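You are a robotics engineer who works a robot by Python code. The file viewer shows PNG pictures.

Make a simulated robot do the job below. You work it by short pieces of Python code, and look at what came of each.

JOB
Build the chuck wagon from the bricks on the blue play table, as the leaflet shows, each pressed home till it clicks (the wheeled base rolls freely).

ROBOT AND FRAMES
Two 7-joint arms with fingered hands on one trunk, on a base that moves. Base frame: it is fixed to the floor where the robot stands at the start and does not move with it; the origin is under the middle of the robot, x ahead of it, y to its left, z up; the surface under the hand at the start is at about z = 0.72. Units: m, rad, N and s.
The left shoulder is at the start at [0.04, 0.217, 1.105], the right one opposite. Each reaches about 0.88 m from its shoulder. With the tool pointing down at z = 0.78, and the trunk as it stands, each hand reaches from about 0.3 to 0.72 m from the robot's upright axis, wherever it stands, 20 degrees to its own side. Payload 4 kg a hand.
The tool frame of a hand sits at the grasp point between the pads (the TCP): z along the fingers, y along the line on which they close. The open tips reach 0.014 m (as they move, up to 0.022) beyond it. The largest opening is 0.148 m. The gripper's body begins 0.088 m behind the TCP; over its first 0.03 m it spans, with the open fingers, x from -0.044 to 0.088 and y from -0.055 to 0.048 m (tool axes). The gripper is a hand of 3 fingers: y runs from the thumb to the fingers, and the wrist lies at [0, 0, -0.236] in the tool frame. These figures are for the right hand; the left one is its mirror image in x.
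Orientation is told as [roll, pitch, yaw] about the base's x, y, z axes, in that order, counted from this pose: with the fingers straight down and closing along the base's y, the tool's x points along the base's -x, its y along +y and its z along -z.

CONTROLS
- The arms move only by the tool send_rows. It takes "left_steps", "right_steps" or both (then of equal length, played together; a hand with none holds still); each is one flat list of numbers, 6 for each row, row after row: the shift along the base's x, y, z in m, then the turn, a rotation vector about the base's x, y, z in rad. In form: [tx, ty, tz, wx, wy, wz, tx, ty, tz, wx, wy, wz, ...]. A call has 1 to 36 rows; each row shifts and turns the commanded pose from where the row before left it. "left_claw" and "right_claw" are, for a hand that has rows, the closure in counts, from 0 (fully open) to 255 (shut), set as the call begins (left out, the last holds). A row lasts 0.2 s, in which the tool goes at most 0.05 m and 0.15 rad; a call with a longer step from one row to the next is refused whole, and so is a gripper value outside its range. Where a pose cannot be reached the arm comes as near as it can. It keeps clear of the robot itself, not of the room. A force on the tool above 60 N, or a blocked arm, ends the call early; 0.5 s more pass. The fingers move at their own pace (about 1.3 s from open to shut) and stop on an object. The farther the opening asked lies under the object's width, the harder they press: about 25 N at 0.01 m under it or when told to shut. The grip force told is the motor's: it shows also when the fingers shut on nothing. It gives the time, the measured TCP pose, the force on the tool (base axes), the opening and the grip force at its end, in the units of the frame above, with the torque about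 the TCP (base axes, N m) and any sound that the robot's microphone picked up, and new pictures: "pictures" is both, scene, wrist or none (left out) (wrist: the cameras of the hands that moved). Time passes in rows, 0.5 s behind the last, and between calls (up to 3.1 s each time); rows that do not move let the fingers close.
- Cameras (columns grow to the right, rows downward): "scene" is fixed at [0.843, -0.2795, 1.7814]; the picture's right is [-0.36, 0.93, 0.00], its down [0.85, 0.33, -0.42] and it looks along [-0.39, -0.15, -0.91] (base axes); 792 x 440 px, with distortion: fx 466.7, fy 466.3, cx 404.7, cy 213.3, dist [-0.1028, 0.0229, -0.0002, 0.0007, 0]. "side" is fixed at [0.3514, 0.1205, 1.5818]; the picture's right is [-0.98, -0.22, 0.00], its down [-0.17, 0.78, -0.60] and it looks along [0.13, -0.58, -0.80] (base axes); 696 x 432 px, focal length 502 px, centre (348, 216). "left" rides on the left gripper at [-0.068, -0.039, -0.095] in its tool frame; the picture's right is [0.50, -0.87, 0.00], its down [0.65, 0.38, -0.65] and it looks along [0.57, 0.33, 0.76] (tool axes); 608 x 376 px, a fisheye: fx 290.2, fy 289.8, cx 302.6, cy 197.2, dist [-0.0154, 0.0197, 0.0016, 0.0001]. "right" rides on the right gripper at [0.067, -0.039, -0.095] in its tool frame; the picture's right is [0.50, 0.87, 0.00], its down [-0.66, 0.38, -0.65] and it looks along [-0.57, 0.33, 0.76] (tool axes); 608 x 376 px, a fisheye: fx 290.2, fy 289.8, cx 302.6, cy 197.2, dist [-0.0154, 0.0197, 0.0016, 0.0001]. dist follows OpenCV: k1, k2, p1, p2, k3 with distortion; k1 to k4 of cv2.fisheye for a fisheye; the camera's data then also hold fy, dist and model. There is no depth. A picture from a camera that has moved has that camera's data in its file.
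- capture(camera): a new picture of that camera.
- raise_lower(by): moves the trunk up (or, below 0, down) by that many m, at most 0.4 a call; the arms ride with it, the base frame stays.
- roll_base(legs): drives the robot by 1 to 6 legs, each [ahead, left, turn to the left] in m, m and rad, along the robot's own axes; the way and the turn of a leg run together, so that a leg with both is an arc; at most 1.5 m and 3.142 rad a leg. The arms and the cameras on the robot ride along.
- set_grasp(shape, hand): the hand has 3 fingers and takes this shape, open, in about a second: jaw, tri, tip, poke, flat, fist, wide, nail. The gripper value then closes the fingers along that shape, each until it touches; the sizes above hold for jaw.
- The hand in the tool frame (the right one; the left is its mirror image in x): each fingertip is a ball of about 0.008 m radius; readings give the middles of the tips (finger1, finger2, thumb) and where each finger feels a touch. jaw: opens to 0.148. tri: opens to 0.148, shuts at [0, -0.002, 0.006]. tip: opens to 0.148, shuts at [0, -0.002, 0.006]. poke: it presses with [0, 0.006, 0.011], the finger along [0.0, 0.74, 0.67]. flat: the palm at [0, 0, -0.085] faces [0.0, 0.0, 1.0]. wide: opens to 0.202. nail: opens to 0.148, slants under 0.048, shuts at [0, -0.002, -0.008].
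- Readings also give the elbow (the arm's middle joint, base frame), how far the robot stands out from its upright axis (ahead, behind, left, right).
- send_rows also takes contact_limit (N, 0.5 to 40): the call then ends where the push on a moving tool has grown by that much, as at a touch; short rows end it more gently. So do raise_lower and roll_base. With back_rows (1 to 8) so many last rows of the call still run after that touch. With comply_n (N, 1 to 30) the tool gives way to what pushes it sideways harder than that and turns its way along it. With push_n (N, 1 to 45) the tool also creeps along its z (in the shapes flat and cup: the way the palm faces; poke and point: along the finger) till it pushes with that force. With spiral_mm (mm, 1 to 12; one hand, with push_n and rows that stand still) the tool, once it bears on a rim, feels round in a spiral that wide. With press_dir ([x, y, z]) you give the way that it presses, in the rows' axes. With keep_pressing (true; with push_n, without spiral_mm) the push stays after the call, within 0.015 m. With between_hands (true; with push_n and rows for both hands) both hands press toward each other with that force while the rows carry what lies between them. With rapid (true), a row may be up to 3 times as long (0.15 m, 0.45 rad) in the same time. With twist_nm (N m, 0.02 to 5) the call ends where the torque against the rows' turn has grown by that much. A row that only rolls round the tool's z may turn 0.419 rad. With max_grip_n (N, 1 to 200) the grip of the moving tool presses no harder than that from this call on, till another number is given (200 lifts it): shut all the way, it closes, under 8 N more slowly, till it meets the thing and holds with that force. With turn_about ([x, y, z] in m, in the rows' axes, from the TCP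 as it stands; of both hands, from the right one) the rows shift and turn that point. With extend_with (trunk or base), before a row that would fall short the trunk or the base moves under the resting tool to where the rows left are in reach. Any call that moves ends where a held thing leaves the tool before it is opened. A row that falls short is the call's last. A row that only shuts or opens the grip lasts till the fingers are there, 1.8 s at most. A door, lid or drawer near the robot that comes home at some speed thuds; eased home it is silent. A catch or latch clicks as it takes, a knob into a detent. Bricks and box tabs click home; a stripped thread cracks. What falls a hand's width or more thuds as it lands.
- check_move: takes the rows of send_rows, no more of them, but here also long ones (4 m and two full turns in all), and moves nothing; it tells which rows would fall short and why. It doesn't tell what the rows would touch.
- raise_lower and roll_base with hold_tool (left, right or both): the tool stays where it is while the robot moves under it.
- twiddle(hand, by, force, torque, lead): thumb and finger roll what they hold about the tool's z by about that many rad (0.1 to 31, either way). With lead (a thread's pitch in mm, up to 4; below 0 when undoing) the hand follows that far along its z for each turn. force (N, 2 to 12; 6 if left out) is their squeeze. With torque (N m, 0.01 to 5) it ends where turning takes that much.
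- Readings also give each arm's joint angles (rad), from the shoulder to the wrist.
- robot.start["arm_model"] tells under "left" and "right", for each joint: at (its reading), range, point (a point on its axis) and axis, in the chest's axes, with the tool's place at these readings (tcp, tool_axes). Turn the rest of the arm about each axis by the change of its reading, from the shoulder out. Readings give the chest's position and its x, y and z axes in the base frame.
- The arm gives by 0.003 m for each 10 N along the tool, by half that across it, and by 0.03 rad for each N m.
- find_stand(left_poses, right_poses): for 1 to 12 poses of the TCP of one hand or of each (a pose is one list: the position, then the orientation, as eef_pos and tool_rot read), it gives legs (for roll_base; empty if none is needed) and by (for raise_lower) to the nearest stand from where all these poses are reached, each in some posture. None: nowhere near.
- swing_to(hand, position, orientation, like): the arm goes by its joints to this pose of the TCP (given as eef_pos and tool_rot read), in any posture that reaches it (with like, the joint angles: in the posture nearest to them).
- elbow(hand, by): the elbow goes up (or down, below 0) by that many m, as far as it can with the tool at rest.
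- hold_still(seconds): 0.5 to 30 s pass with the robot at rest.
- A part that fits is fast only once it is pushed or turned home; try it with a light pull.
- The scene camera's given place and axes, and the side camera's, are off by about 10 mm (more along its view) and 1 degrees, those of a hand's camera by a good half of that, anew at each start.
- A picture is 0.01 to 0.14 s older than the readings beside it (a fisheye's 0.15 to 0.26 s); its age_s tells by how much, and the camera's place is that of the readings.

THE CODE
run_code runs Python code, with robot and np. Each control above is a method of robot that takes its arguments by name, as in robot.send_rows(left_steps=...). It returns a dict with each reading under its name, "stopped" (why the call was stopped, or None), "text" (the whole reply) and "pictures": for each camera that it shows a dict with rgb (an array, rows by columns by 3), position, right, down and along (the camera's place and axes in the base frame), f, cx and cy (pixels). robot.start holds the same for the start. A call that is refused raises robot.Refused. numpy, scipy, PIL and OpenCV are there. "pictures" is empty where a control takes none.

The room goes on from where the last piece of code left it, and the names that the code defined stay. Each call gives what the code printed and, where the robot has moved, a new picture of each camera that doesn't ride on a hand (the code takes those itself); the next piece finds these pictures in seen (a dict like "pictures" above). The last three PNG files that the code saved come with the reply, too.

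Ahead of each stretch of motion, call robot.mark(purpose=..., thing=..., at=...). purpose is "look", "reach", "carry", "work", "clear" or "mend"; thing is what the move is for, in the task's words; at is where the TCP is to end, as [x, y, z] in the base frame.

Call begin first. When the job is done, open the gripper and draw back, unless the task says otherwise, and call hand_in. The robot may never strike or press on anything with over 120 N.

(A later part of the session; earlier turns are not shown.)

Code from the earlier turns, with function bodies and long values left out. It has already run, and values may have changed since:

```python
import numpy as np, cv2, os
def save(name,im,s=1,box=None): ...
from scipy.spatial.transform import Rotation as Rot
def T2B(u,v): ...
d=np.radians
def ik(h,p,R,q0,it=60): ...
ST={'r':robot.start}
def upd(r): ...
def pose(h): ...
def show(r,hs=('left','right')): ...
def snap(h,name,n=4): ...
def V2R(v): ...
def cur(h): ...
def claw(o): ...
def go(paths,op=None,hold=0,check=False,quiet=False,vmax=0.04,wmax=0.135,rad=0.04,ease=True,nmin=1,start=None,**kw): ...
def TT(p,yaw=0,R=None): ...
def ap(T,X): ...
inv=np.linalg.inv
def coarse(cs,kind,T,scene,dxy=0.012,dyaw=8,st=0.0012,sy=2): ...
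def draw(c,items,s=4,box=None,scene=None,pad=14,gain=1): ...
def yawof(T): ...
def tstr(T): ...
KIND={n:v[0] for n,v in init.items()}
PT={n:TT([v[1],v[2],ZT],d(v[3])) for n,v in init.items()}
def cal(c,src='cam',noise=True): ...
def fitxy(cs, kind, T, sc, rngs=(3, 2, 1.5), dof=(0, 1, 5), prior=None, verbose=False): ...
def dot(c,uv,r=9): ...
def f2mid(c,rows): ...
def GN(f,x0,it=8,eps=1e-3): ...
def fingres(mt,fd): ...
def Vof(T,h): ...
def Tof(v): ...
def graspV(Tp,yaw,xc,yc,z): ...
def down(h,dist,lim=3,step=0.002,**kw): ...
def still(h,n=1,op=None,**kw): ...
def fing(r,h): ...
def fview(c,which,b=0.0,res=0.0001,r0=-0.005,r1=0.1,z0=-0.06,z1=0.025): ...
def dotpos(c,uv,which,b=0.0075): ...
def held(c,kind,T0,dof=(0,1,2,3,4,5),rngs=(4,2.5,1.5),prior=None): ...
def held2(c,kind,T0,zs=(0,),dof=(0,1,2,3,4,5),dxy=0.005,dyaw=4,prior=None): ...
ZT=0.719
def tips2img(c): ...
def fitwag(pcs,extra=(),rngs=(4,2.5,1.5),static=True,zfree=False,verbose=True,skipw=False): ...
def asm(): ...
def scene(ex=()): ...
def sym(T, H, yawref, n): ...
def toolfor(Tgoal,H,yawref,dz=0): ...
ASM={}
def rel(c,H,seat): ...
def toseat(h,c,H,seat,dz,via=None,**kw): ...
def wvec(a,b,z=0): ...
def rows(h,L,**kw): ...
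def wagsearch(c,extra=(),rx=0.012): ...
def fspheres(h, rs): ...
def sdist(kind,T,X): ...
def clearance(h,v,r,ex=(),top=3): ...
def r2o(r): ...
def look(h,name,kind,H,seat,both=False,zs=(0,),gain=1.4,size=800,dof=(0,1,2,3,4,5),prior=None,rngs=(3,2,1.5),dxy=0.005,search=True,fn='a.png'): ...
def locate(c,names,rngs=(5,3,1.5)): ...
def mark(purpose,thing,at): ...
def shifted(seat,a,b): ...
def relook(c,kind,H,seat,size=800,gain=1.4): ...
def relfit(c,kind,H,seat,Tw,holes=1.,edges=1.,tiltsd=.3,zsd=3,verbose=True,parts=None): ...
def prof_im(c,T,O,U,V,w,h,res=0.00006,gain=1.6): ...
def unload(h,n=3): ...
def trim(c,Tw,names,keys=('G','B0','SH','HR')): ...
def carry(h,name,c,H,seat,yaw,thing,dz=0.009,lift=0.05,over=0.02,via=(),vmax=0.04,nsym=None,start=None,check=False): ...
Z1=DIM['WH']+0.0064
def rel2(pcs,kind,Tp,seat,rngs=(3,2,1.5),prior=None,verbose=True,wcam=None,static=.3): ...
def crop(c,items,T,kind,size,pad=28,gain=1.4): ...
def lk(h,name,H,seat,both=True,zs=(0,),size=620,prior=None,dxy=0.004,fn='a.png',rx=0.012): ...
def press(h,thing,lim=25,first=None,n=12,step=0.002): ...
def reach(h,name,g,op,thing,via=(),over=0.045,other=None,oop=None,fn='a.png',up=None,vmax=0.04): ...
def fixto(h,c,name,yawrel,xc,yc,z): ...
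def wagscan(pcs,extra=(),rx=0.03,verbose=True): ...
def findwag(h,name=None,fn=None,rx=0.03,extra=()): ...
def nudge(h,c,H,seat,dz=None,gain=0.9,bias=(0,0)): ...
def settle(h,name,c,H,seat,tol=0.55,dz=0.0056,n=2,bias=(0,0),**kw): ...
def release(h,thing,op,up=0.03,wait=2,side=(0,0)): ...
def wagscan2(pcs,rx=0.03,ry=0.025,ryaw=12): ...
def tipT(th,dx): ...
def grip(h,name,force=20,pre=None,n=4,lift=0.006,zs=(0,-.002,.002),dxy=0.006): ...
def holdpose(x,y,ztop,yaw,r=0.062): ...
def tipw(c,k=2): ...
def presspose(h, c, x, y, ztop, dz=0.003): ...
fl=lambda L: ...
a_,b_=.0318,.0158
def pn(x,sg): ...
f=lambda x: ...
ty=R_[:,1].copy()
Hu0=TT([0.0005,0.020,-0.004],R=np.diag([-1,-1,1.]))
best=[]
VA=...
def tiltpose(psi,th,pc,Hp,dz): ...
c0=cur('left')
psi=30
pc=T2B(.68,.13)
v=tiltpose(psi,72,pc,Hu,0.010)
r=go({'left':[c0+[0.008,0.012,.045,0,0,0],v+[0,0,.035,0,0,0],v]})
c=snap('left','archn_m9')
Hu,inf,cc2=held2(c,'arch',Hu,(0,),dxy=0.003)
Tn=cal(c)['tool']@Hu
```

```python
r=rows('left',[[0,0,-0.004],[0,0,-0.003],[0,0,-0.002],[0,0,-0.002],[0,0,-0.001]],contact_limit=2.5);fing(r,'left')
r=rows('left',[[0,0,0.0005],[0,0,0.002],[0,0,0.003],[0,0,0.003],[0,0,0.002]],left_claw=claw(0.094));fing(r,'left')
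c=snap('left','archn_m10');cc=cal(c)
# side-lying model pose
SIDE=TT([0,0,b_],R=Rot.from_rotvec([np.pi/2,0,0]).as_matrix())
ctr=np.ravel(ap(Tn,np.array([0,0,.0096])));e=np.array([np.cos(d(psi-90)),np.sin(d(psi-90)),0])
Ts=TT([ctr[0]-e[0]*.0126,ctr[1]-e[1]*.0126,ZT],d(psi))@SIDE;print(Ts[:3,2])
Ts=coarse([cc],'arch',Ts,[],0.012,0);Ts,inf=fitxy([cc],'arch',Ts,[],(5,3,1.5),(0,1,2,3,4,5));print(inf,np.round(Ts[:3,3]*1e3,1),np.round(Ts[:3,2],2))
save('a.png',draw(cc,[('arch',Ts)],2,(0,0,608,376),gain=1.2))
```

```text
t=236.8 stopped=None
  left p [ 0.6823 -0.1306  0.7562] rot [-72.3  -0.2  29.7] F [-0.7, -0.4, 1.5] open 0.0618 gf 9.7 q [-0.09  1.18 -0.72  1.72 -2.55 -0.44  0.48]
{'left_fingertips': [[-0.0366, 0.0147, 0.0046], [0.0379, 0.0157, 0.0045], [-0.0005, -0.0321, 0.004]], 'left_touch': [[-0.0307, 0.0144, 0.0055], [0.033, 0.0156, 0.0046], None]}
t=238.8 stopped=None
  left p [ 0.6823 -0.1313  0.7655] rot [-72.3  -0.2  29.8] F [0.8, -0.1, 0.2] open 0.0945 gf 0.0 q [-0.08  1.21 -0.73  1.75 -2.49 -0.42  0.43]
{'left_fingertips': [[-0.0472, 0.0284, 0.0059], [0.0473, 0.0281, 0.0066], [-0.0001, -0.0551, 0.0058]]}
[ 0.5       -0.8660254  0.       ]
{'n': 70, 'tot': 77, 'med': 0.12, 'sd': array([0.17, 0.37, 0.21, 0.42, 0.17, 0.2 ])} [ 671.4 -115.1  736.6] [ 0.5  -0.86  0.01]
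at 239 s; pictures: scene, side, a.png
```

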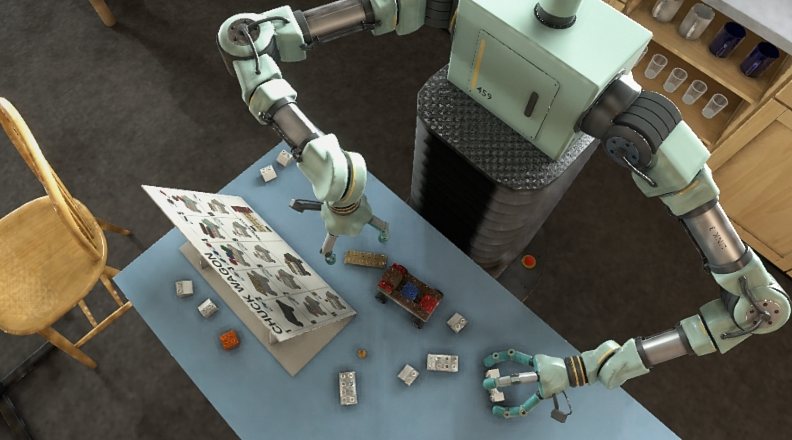

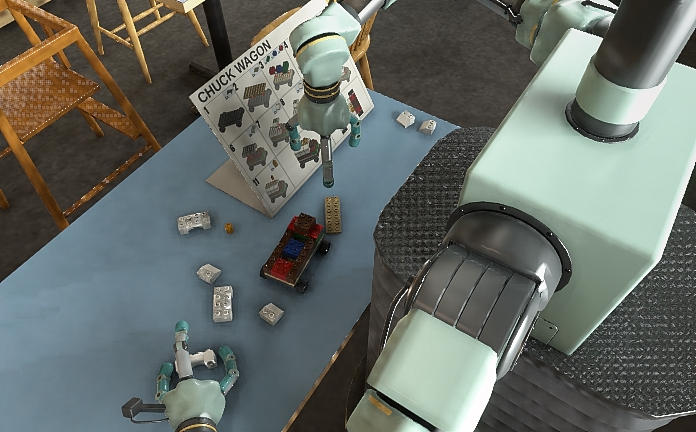

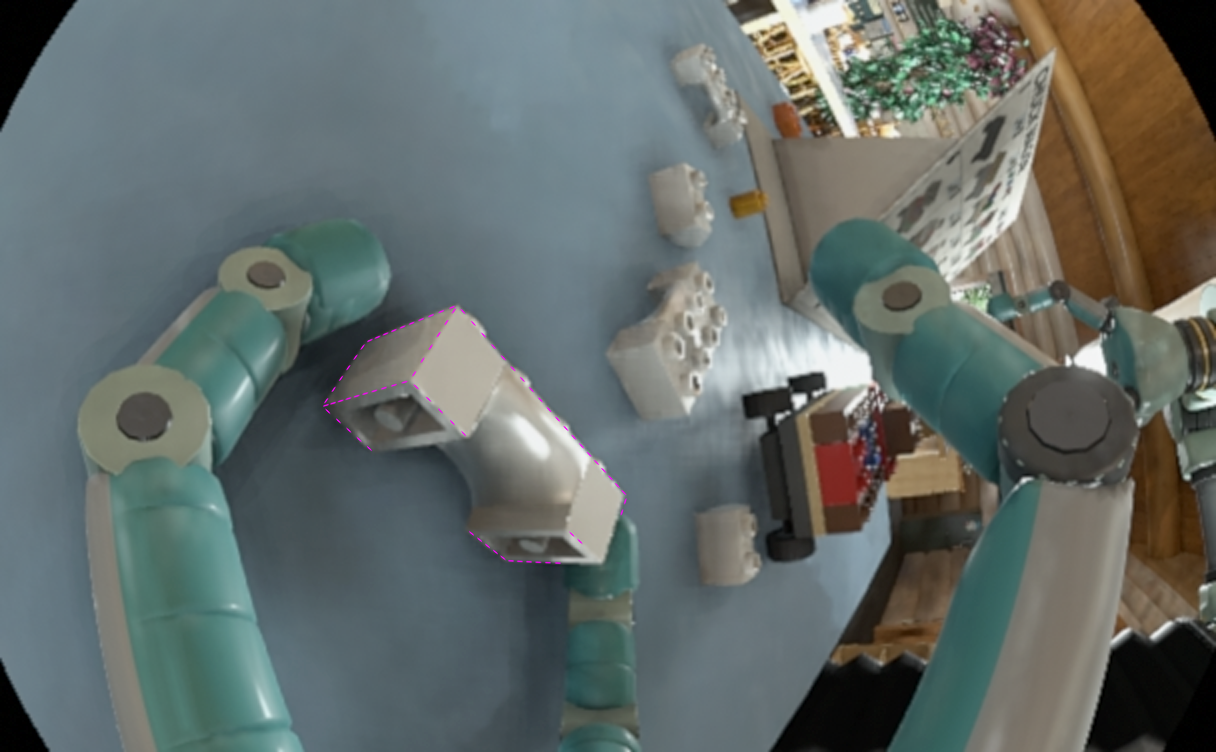

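```python
Ts[2,3]=ZT+b_
pp=np.ravel(ap(Ts,np.array([0,0,.0125])));psi=np.degrees(yawof(Ts));print(psi,pp)
def pinchv(psi,th,pp,y=.023,z=.006):
    e=d(psi+90);v=np.r_[0,0,0,d(psi),-np.sin(e)*d(th),np.cos(e)*d(th)];v[:3]=pp-V2R(v)@[0,y,z];return v
g=pinchv(psi,0,pp);print(clearance('left',g,0.055))
r=go({'left':[pinchv(psi,48,pp+[0,0,.008]),pinchv(psi,24,pp+[0,0,.007]),g]},rad=0.01)
c=snap('left','archn_m11');cc=cal(c)
Ts,inf=fitxy([cc],'arch',Ts,[],(8,5,3,1.5),(0,1,2,4));Hs=inv(cc['tool'])@Ts;print(inf,np.round(Hs[:3,3]*1e3,1),np.round(Hs[:3,:3],2))
save('a.png',draw(cc,[('arch',Ts)],3,(130,40,480,320),gain=1.2))
```

```text
30.152460851884722 [ 0.67771428 -0.12595665  0.73494435]
[(32.5, 'archm', 'th'), (67.7, 'sb', 'th'), (80.6, 'sa', 'f2')]
t=241.4 stopped=None
  left p [ 0.6884 -0.1451  0.7408] rot [ 0.4  0.  30. ] F [-0.4, -0.6, -0.5] open 0.0945 gf 0.0 q [ 1.13  0.98 -1.59  1.82 -2.35  1.51 -0.21]
   miss mm [-0.9  0.7 -0.1] deg [-0.19  0.35  0.2 ]
{'n': 111, 'tot': 137, 'med': 0.35, 'sd': array([0.14, 0.22, 0.14, 0.16])} [-0.1 35.4  6.6] [[-1.   -0.    0.  ]
 [-0.    0.02 -1.  ]
 [ 0.   -1.   -0.02]]
at 241 s; pictures: scene, side, a.png
```

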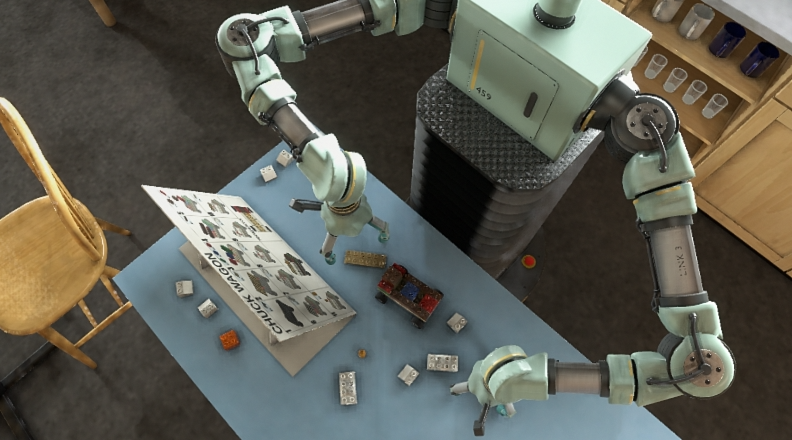

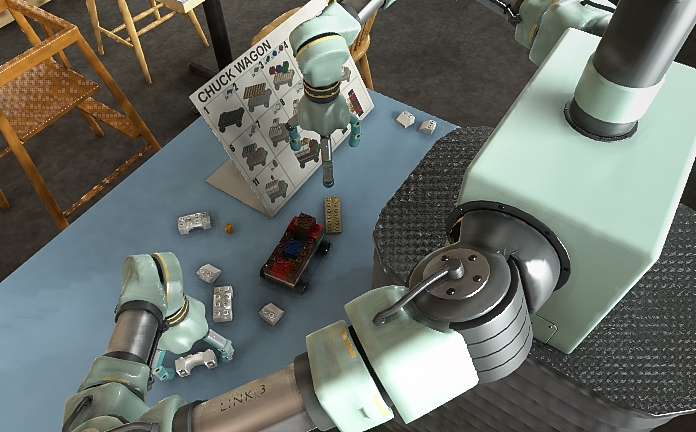

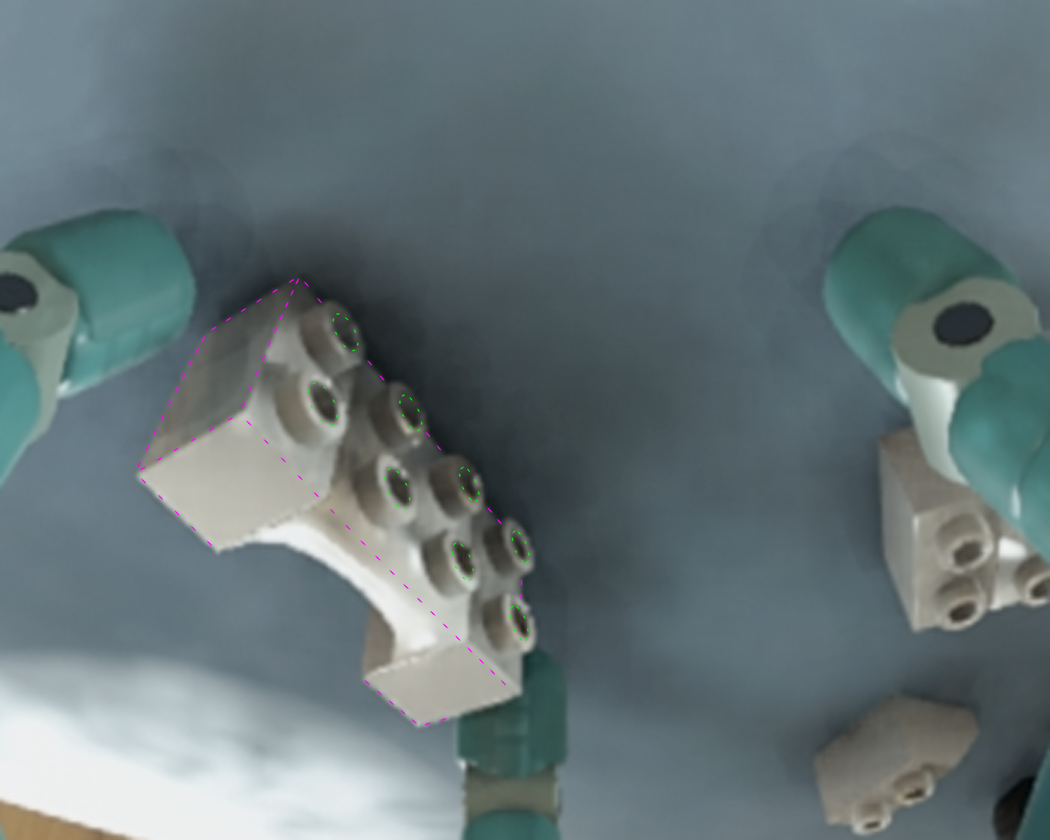

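```python
ty=cc['tool'][:3,1].copy();ty[2]=0
r=rows('left',[ty*0.003]+[[0,0,0]]*4,left_claw=claw(0.058),max_grip_n=10);fing(r,'left')
c=snap('left','archn_m12');Hs,inf,cc2=held2(c,'arch',TT([0,-0.007,-0.001])@Hs,(0,-.002),dxy=0.005);print(np.round(Hs[:3,3]*1e3,1),np.round(Hs[:3,2],2),inf['n'],inf['tot'],inf['med'])
if r['left_gripper_force']>6 and inf['n']>.7*inf['tot']:
    pc=np.ravel(ap(cal(c)['tool']@Hs,np.array([0,0,.0096])))
    v=tiltpose(psi,55,pc,Hs,0.008);v1=tiltpose(psi,8,pc,Hs,0.008);v2=tiltpose(psi,30,pc,Hs,0.009)
    S=fspheres('left',[42,42,32]*np.array(1e-3));print('   lowest finger',np.round((ap(Tof(v),S[:,:3])[:,2]-S[:,3]-ZT).min()*1e3,1))
    r=go({'left':[v1,v2,v]},rad=0.005);fing(r,'left')
    c=snap('left','archn_m13');Hs,inf,cc2=held2(c,'arch',Hs,(0,),dxy=0.003)
    Tn=cal(c)['tool']@Hs;print('up vector',np.round(Tn[:3,2],2),'lowest',(ap(Tn,VA)[:,2].min()-ZT)*1e3)
save('a.png',draw(cc2,[('arch',Hs)],3,(130,40,480,320),gain=1.2))
```

```text
t=242.5 stopped=None
  left p [ 0.6868 -0.1412  0.7411] rot [ 0.4 -0.1 30. ] F [0.0, -0.6, -0.1] open 0.0627 gf 9.7 q [ 1.13  0.99 -1.59  1.83 -2.36  1.5  -0.21]
{'left_fingertips': [[-0.0376, 0.0154, 0.0056], [0.0362, 0.0161, 0.005], [-0.0008, -0.0338, 0.0044]], 'left_touch': [[-0.0321, 0.0155, 0.0061], [0.0317, 0.0155, 0.0057], None]}
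[ 0.3 27.7  4.2] [ 0.01 -1.   -0.04] 52 61 0.12
   lowest finger 11.3
t=244.9 stopped=None
  left p [ 0.6806 -0.1341  0.7601] rot [-55.2   0.3  30.1] F [-0.3, -0.3, 0.8] open 0.0626 gf 10.0 q [ 0.21  1.33 -0.98  1.92 -2.61  0.02  0.46]
   miss mm [ 0.7 -1.6 -0.8] deg [ 0.16 -0.28  0.12]
{'left_fingertips': [[-0.0373, 0.0163, 0.0055], [0.038, 0.0164, 0.0052], [-0.0002, -0.0327, 0.0034]], 'left_touch': [[-0.0331, 0.0162, 0.0046], [0.0319, 0.0159, 0.0047], None]}
up vector [ 0.25 -0.44  0.86] lowest 9.20892859
at 245 s; pictures: scene, side, a.png
```

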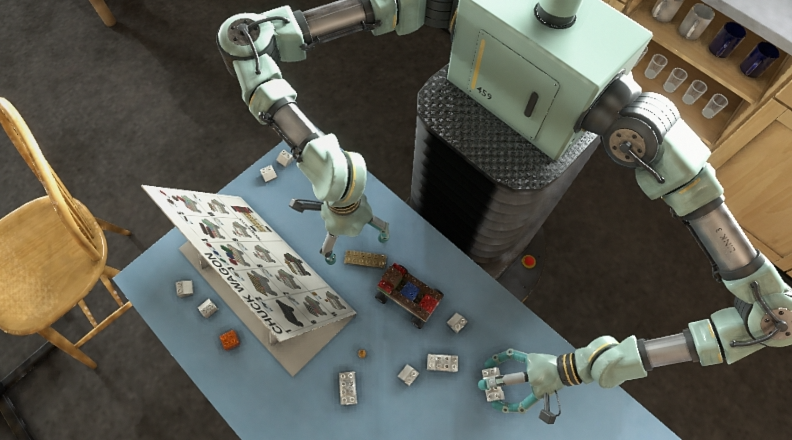

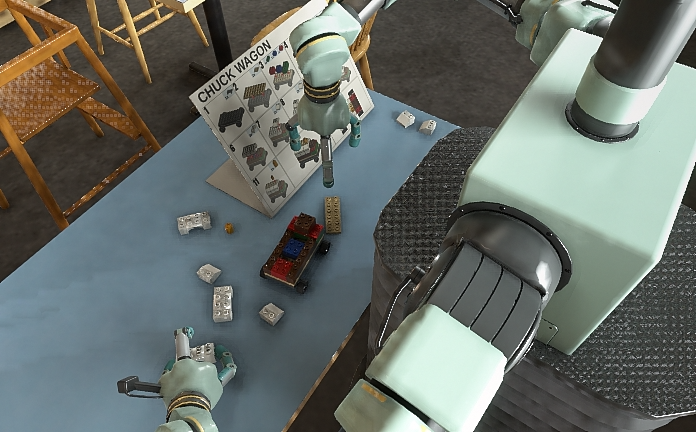

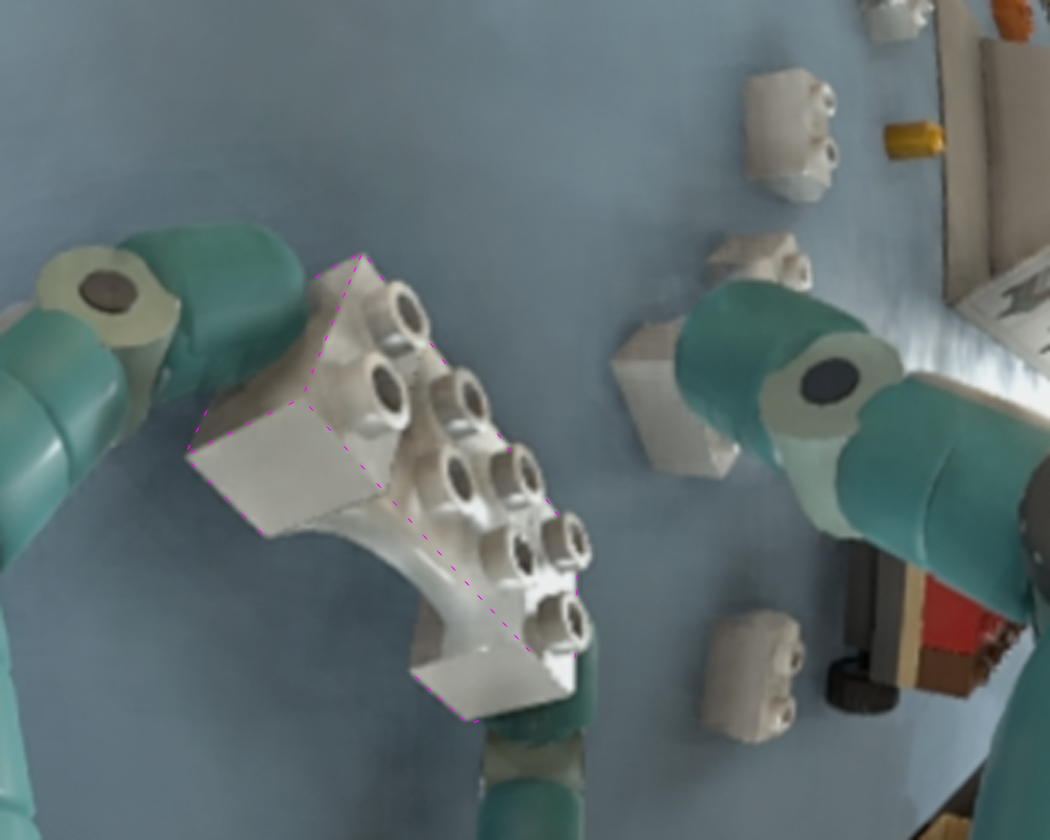

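```python
r=rows('left',[[0,0,-0.004],[0,0,-0.003],[0,0,-0.002],[0,0,-0.001]],contact_limit=2.5);fing(r,'left')
r=rows('left',[[0,0,0.0005],[0,0,0.002],[0,0,0.003],[0,0,0.003],[0,0,0.002]],left_claw=claw(0.094));fing(r,'left')
c=snap('left','archn_m14');cc=cal(c)
ctr=np.ravel(ap(Tn,np.array([0,0,.0096])))
Ta=TT([ctr[0]-e[0]*.003,ctr[1]-e[1]*.003,ZT],d(psi))
Ta=coarse([cc],'arch',Ta,[],0.014,8);Ta,inf=fitxy([cc],'arch',Ta,[],(5,3,1.5),(0,1,2,3,4,5));print(inf,tstr(Ta))
save('a.png',draw(cc,[('arch',Ta)],2,(0,0,608,376),gain=1.2))
```

```text
t=246.3 stopped=None
  left p [ 0.6816 -0.1343  0.7511] rot [-55.2   0.3  30.1] F [0.1, -0.1, 0.1] open 0.0626 gf 10.3 q [ 0.21  1.31 -1.    1.9  -2.61  0.01  0.45]
{'left_fingertips': [[-0.0373, 0.0163, 0.0055], [0.0368, 0.0165, 0.0051], [-0.0002, -0.0327, 0.0034]], 'left_touch': [[-0.0311, 0.0162, 0.0049], [0.0315, 0.0163, 0.0048], None]}
t=248.5 stopped=None
  left p [ 0.6816 -0.1341  0.7608] rot [-55.1   0.3  30.1] F [-0.6, -0.2, -0.3] open 0.0968 gf 0.1 q [ 0.21  1.33 -0.99  1.93 -2.6   0.02  0.45]
{'left_fingertips': [[-0.0478, 0.0294, 0.0058], [0.0475, 0.0278, 0.0056], [-0.0007, -0.0554, 0.006]]}
{'n': 146, 'tot': 156, 'med': 0.26, 'sd': array([0.13, 0.09, 0.2 , 0.28, 0.22, 0.11])} [ 675.4 -127.4  718.2] yaw 29.8 tilt [0.1 0.1]
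at 249 s; pictures: scene, side, a.png
```

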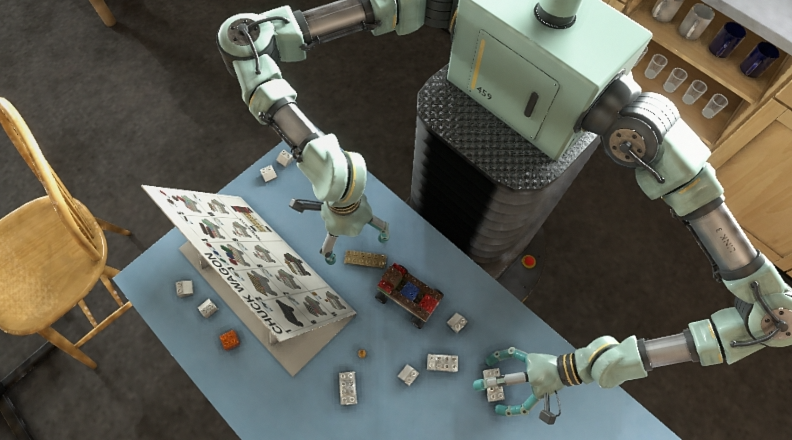

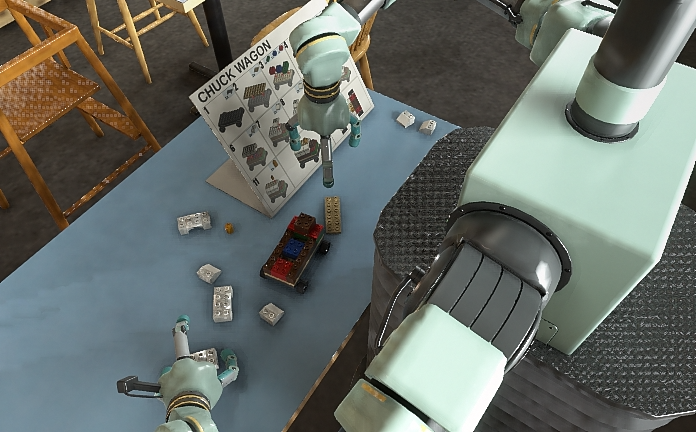

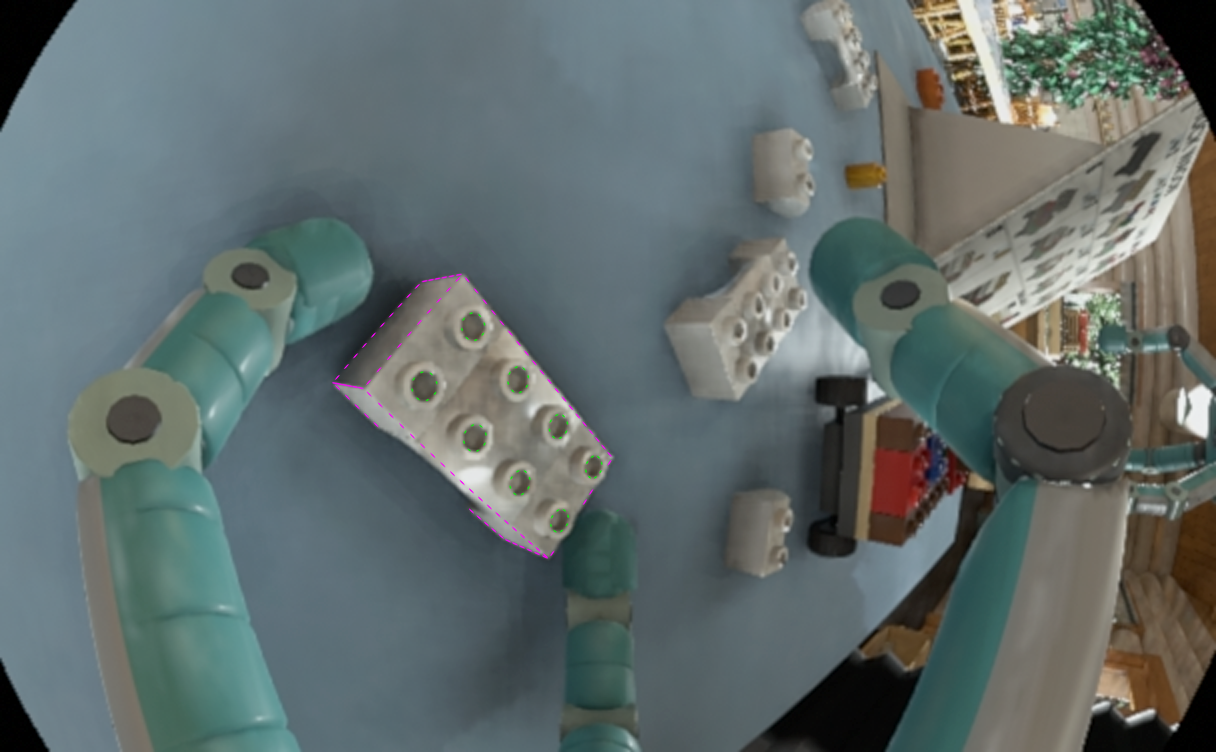

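```python
Ta=TT([Ta[0,3],Ta[1,3],ZT],yawof(Ta));PT['archn']=Ta;psi=np.degrees(yawof(Ta))
def archgrasp(T,yr=0,th=8):
    ps=np.degrees(yawof(T))+yr;e=np.array([np.cos(d(ps+90)),np.sin(d(ps+90)),0])
    return pinchv(ps,th,T[:3,3]+e*0.002+[0,0,0.0148]),ps
g,ps=archgrasp(Ta);pp=Ta[:3,3]+[0,0,.0148]
mark('reach','first white arch',g)
r=go({'left':[pinchv(ps,32,pp+[0,0,.007]),g]},rad=0.01)
c=snap('left','archn_r2');cc=locate(c,['archn'])
g,ps=archgrasp(PT['archn']);s=Vof(cc['tool'],'left');pre=np.r_[g[:3]-s[:3],0,0,g[3]-s[3]];print(pre)
def pinch(h,name,pre,op=0.046,force=18,lift=0.007,dy=-0.008,n=5):
    r=rows(h,[pre]+[[0,0,0]]*n,**{h+'_claw':claw(op)},max_grip_n=force);fing(r,h)
    H0=TT([0,dy,-0.002])@inv(Tof(cur(h)))@PT[name]
    if r[h+'_gripper_force']>force*.5: r=rows(h,[[0,0,lift]]);fing(r,h)
    c=snap(h,name+'_g');H,inf,cc=held2(c,KIND[name],H0,(0,-.002,.002),dxy=0.006);print('in hand',tstr(H),inf)
    save('a.png',draw(cc,[(KIND[name],H)],3,(130,40,480,320),gain=1.1));return c,H
if np.linalg.norm(pre[:3])<0.005: c,H=pinch('left','archn',pre)
```

```text
t=250.6 stopped=None
  left p [ 0.6836 -0.1451  0.7439] rot [-8.1 -0.2 29.8] F [0.9, 0.0, 0.2] open 0.0958 gf 0.0 q [ 1.05  1.08 -1.52  1.92 -2.37  1.34 -0.14]
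   miss mm [-1.7 -0.4  1. ] deg [ 0.02  0.05 -0.24]
nz [ 0.2 -1.1  0.7  2.6  0.9  6.5]
archn moved [-0.1  0.2] -0.3 149 156 0.33 | in tool [-2.1 23.9 20.5] yaw 180.0 tilt [-0.2 -8.3]
[0.00151054 0.00175313 0.00021541 0.         0.         0.00058044]
t=252.1 stopped=None
  left p [ 0.6853 -0.1429  0.7443] rot [-8.2 -0.2 29.8] F [0.1, -0.2, -0.2] open 0.0551 gf 17.8 q [ 1.05  1.08 -1.52  1.92 -2.37  1.34 -0.14]
{'left_fingertips': [[-0.0361, 0.0108, 0.0036], [0.0365, 0.0121, 0.0043], [-0.0012, -0.0209, 0.0012]], 'left_touch': [[-0.0313, 0.0109, 0.0039], [0.0317, 0.0114, 0.0052], None]}
t=252.9 stopped=None
  left p [ 0.6871 -0.1422  0.7506] rot [-8.1 -0.2 29.7] F [-1.1, -0.9, -0.2] open 0.0549 gf 18.0 q [ 1.06  1.09 -1.52  1.93 -2.36  1.35 -0.15]
{'left_fingertips': [[-0.0361, 0.0108, 0.0036], [0.0365, 0.0121, 0.0043], [-0.0002, -0.0224, 0.0005]], 'left_touch': [[-0.031, 0.012, 0.0045], [0.0322, 0.012, 0.0035], None]}
in hand [ 1.2  9.3 19.5] yaw -178.8 tilt [-0.1 -0.8] {'n': 137, 'tot': 142, 'med': 0.21, 'sd': array([0.13, 0.07, 0.18, 0.22, 0.19, 0.11])}
at 253 s; pictures: scene, side, a.png
```

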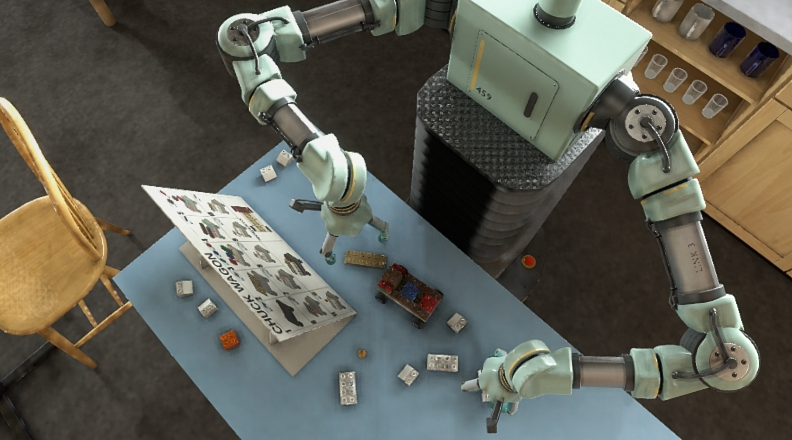

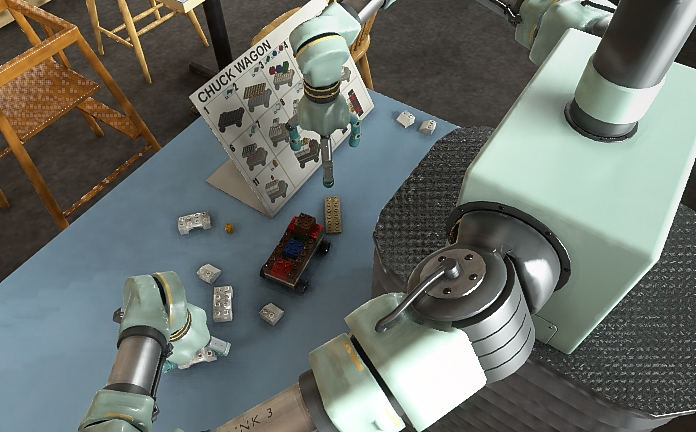

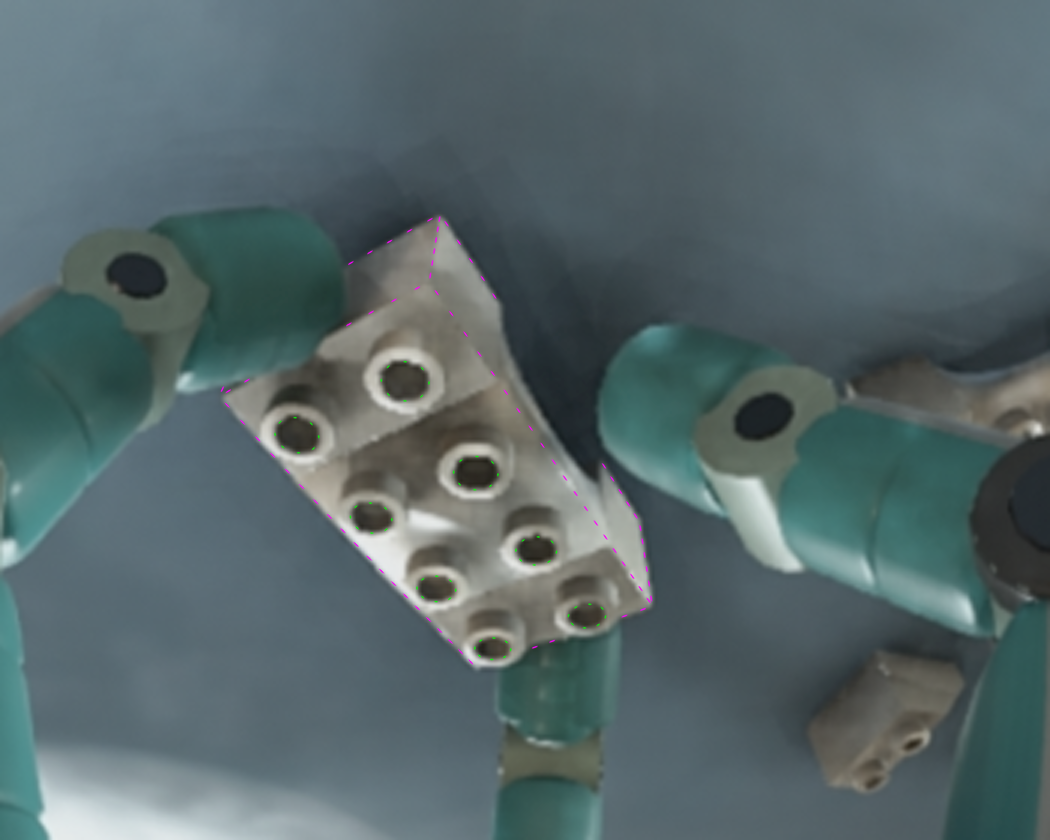

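```python
cw=findwag('right',rx=0.012)
s0=carry('left','archn',c,H,shifted(TT([-.016,0,Z1+.0192],np.pi/2),4.5,0),168,'first white arch',dz=0.0085,lift=0.07,over=0.03)
seat=shifted(s0,-4.5,0)
c,H=lk('left','archn',H,seat,rx=0.005)
```

```text
scan 0 mm score 7111 next 5577 at 6 median 5142
wagon [ 565.6 -363.5  719. ] yaw 77.8 tilt [0. 0.] moved [ 0.25  1.76  0.05 -0.  ] sd [0.33 0.45 0.16] n 823/854 med 0.27 nz [ 0.1  1.1 -0.1 -2.  -0.3 -0.2]
t=261.2 stopped=None
  left p [ 0.5634 -0.3639  0.8057] rot [ -1.   -0.1 168.8] F [0.0, 0.4, -0.7] open 0.0549 gf 18.0 q [ 1.1   0.42 -1.41  2.   -2.72  2.13  2.53]
   miss mm [-0.4  1.8  1.3] deg [-0.19  0.21  0.01]
{'left_fingertips': [[-0.0361, 0.0108, 0.0036], [0.0365, 0.0121, 0.0043], [-0.0002, -0.0224, 0.0005]], 'left_touch': [[-0.0311, 0.0113, 0.0045], [0.0315, 0.0117, 0.0043], None]}
 wagon [ 565.6 -363.8  719. ] yaw 77.7 tilt [0. 0.] moved [-0.3 -0.1]
 OFF [7.65 3.68 9.41] yaw 0.12 tilt [-0.2  0.2] sd [0.09 0.09 0.1  0.27 0.18 0.13] fit [(133, 142, 0.21), (115, 124, 0.26)]
 in hand [ 1.3  9.4 19.7] yaw -179.1 tilt [-0.4 -0.9]
at 262 s; pictures: scene, side, a.png
```

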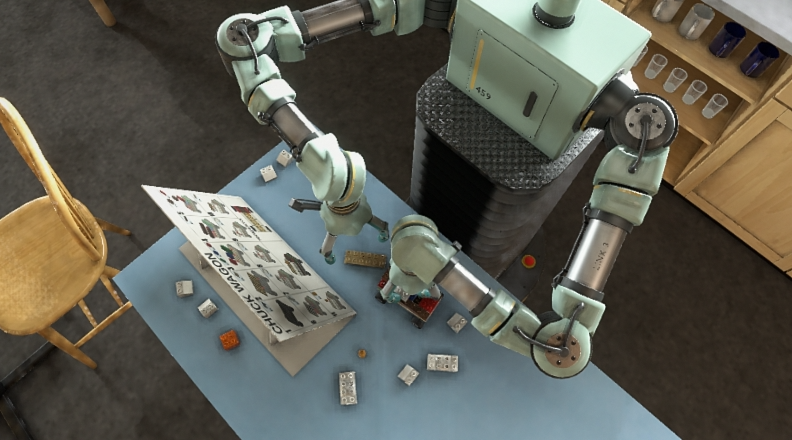

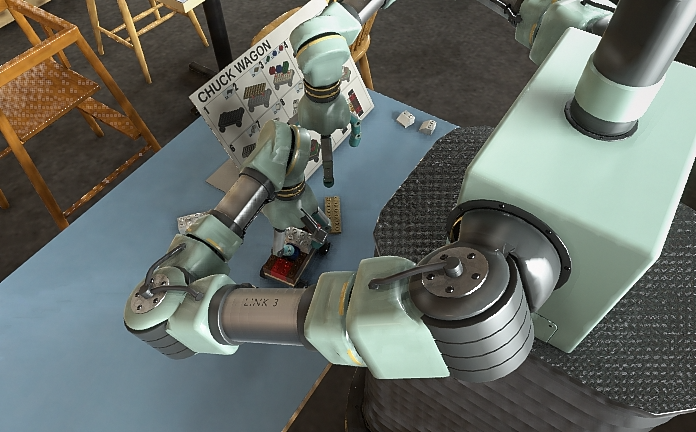

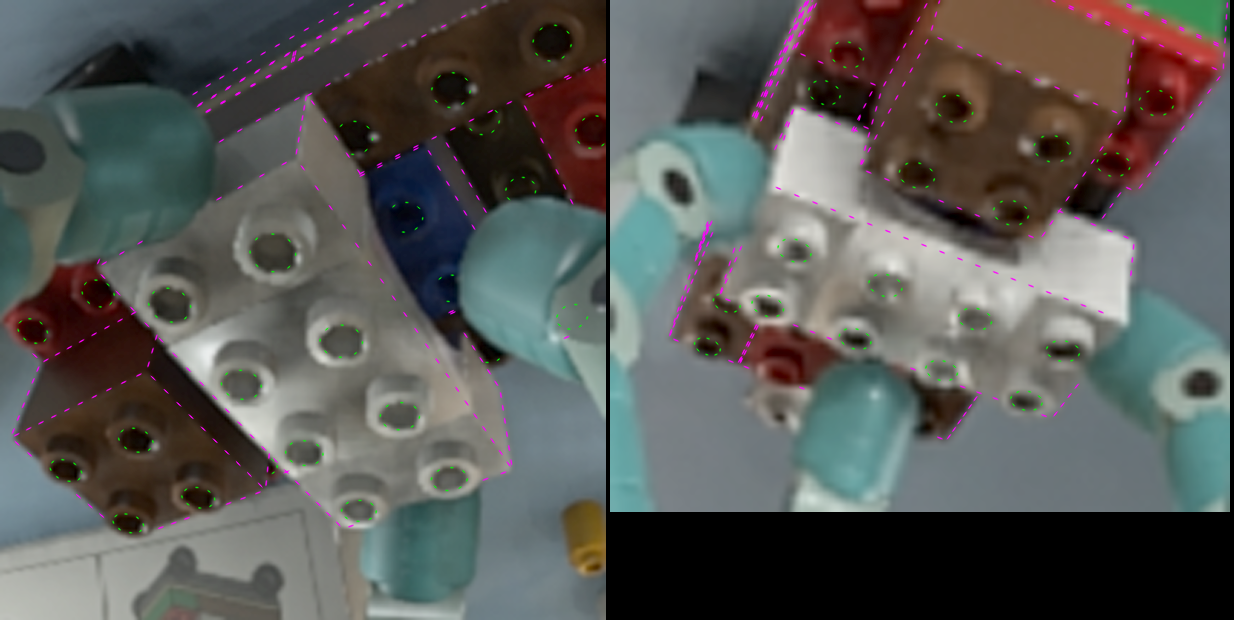

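```python
c,H,ok=settle('left','archn',c,H,seat,tol=0.55,dz=0.0057,n=2,bias=(0.1,0));print(ok)
```

```text
t=264.8 stopped=None
  left p [ 0.5646 -0.3714  0.8035] rot [ -1.   -0.1 168.8] F [-0.7, -0.2, 0.5] open 0.0549 gf 18.1 q [ 1.1   0.4  -1.41  1.96 -2.72  2.13  2.52]
 wagon [ 565.4 -363.8  719. ] yaw 77.8 tilt [0. 0.] moved [-0.   0.2]
 OFF [0.11 0.12 6.15] yaw 0.11 tilt [-0.2  0.4] sd [0.08 0.08 0.1  0.26 0.19 0.13] fit [(132, 142, 0.18), (116, 119, 0.24)]
 in hand [ 1.5  9.5 19.9] yaw -179.1 tilt [-0.5 -0.9]
True
at 266 s; pictures: scene, side, a.png
```

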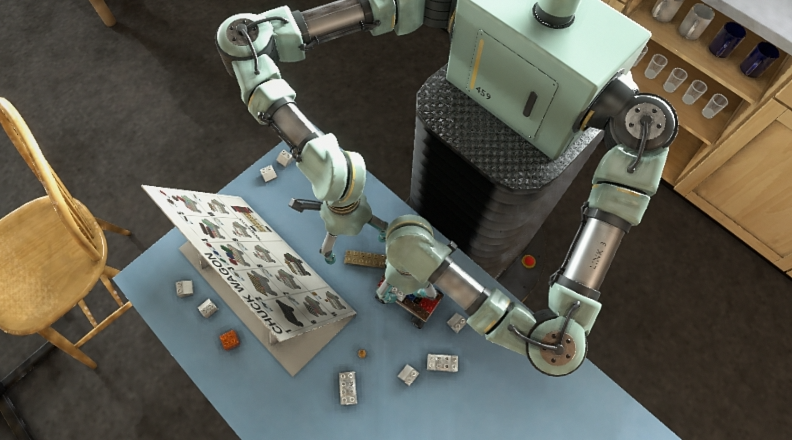

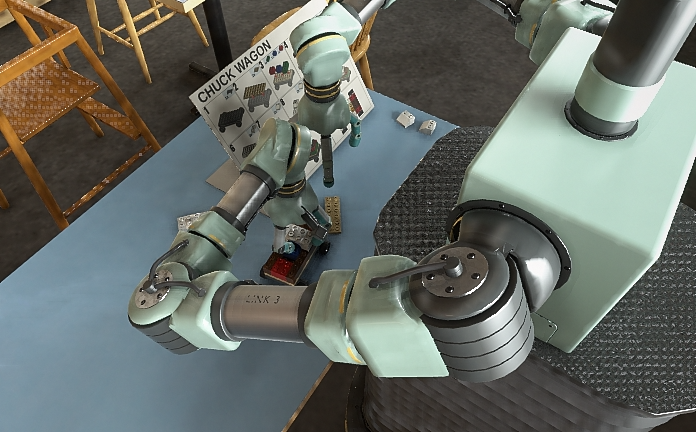

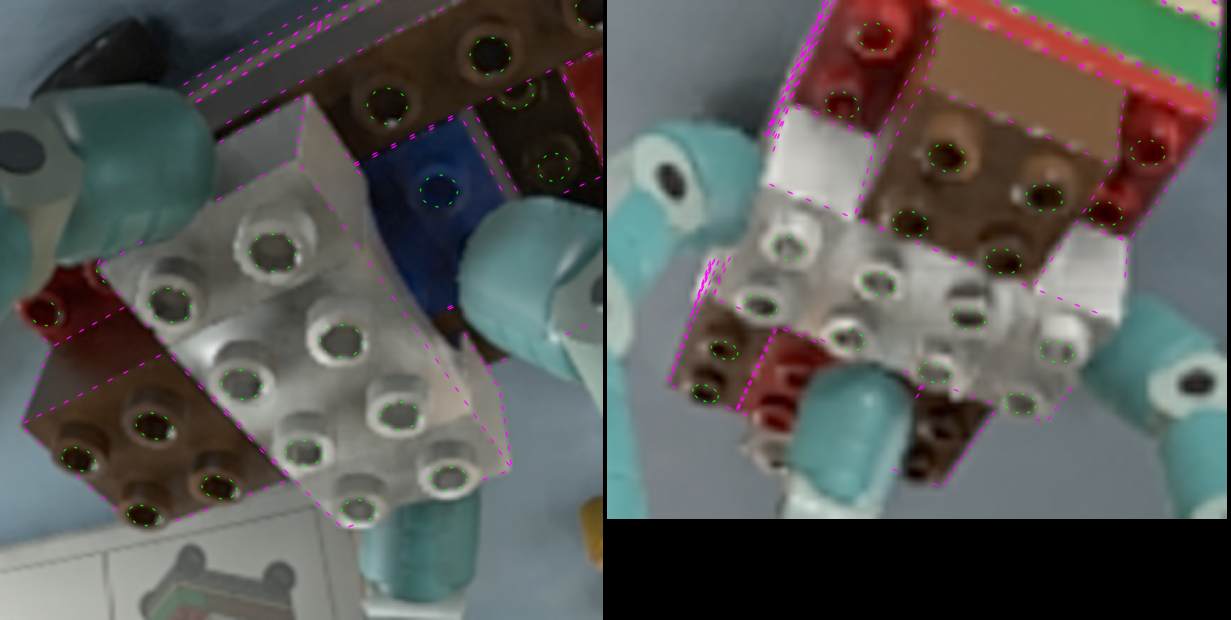

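```python
r=press('left','first white arch',28,n=13)
c,H=lk('left','archn',H,seat,zs=(0,-.002,-.004),rx=0.012)
```

```text
t=269.4 stopped=stopped in row 13 (left hand): the force on the tool changed by as much as was asked; the commanded pose now lies on the row's line, as far along as the tool got heard=click
  left p [ 0.5666 -0.3723  0.788 ] rot [ -0.2  -0.1 168.7] F [-1.8, -0.3, 5.1] open 0.0549 gf 18.1 q [ 1.07  0.41 -1.41  1.94 -2.73  2.09  2.51]
  >> ['heard: click']
{'left_fingertips': [[-0.0373, 0.0074, 0.0026], [0.0357, 0.0087, 0.0033], [-0.0002, -0.0224, 0.0005]], 'left_touch': [[-0.0333, 0.0077, 0.0029], [0.0309, 0.0092, 0.0026], None]}
 wagon [ 566.2 -362.2  719. ] yaw 77.7 tilt [0. 0.] moved [ 1.7 -0.4]
 OFF [0.12 0.13 0.11] yaw 0.19 tilt [ 0.  -0.1] sd [0.09 0.08 0.1  0.24 0.19 0.12] fit [(128, 141, 0.21), (107, 107, 0.33)]
 in hand [-0.2  6.2 12.6] yaw -179.3 tilt [ 0.1 -0.4]
at 270 s; pictures: scene, side, a.png
```

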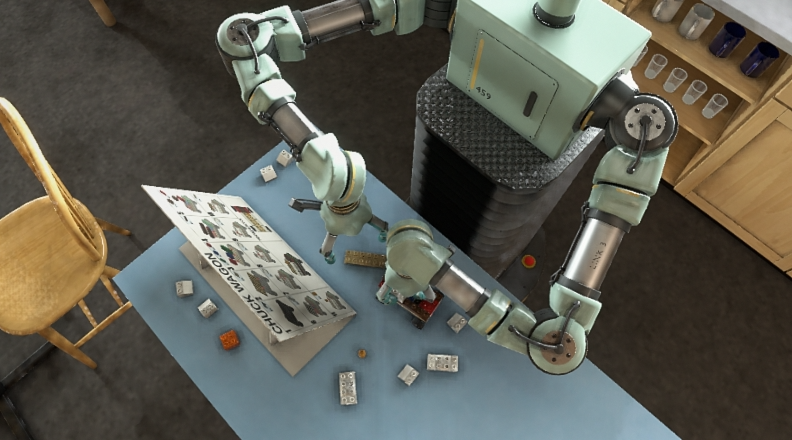

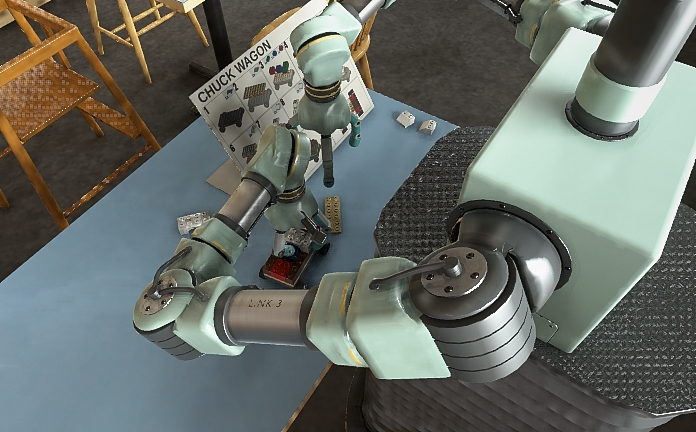

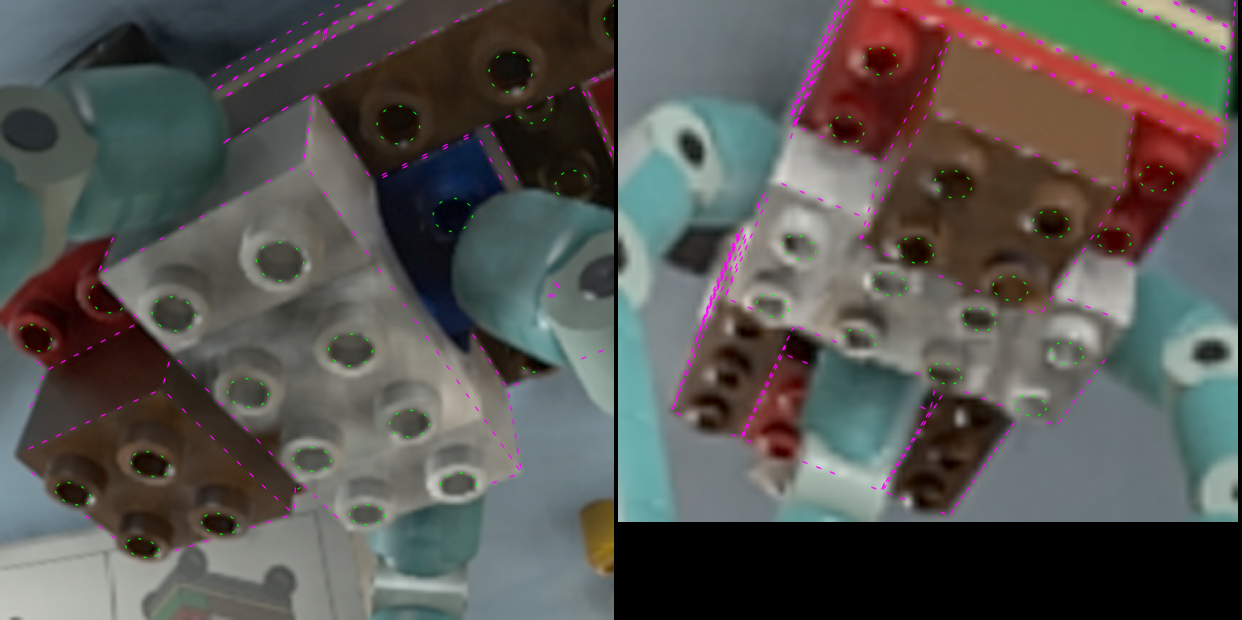

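```python
ASM['archn']=seat.copy()
def peel(h,c,th,piv=(0,0.008,0.003),n=2,other=None):
    T=cal(c)['tool'];pv=T[:3,:3]@np.array(piv);ty=T[:3,1];w=np.cross([0,0,1],ty);w=w/np.linalg.norm(w)*d(th)
    a={h+'_steps':fl([np.r_[0,0,0.0004,w/n]]*n)}
    r=upd(robot.send_rows(**a,turn_about=[float(x) for x in pv]));show(r,[h]);return r
mark('clear','first white arch',pose('left')[0]+[0,0,0.04])
print(robot.check_move(left_steps=fl([np.r_[0,0,0,np.cross([0,0,1],cal(c)['tool'][:3,1])*d(9)]]))['text'])
```

```text
every row is in reach
left fingertips at the last pose, as now bent (base frame): [[0.528, -0.372, 0.782], [0.599, -0.387, 0.782], [0.57, -0.35, 0.789]]
at 271 s; pictures: scene, side
```

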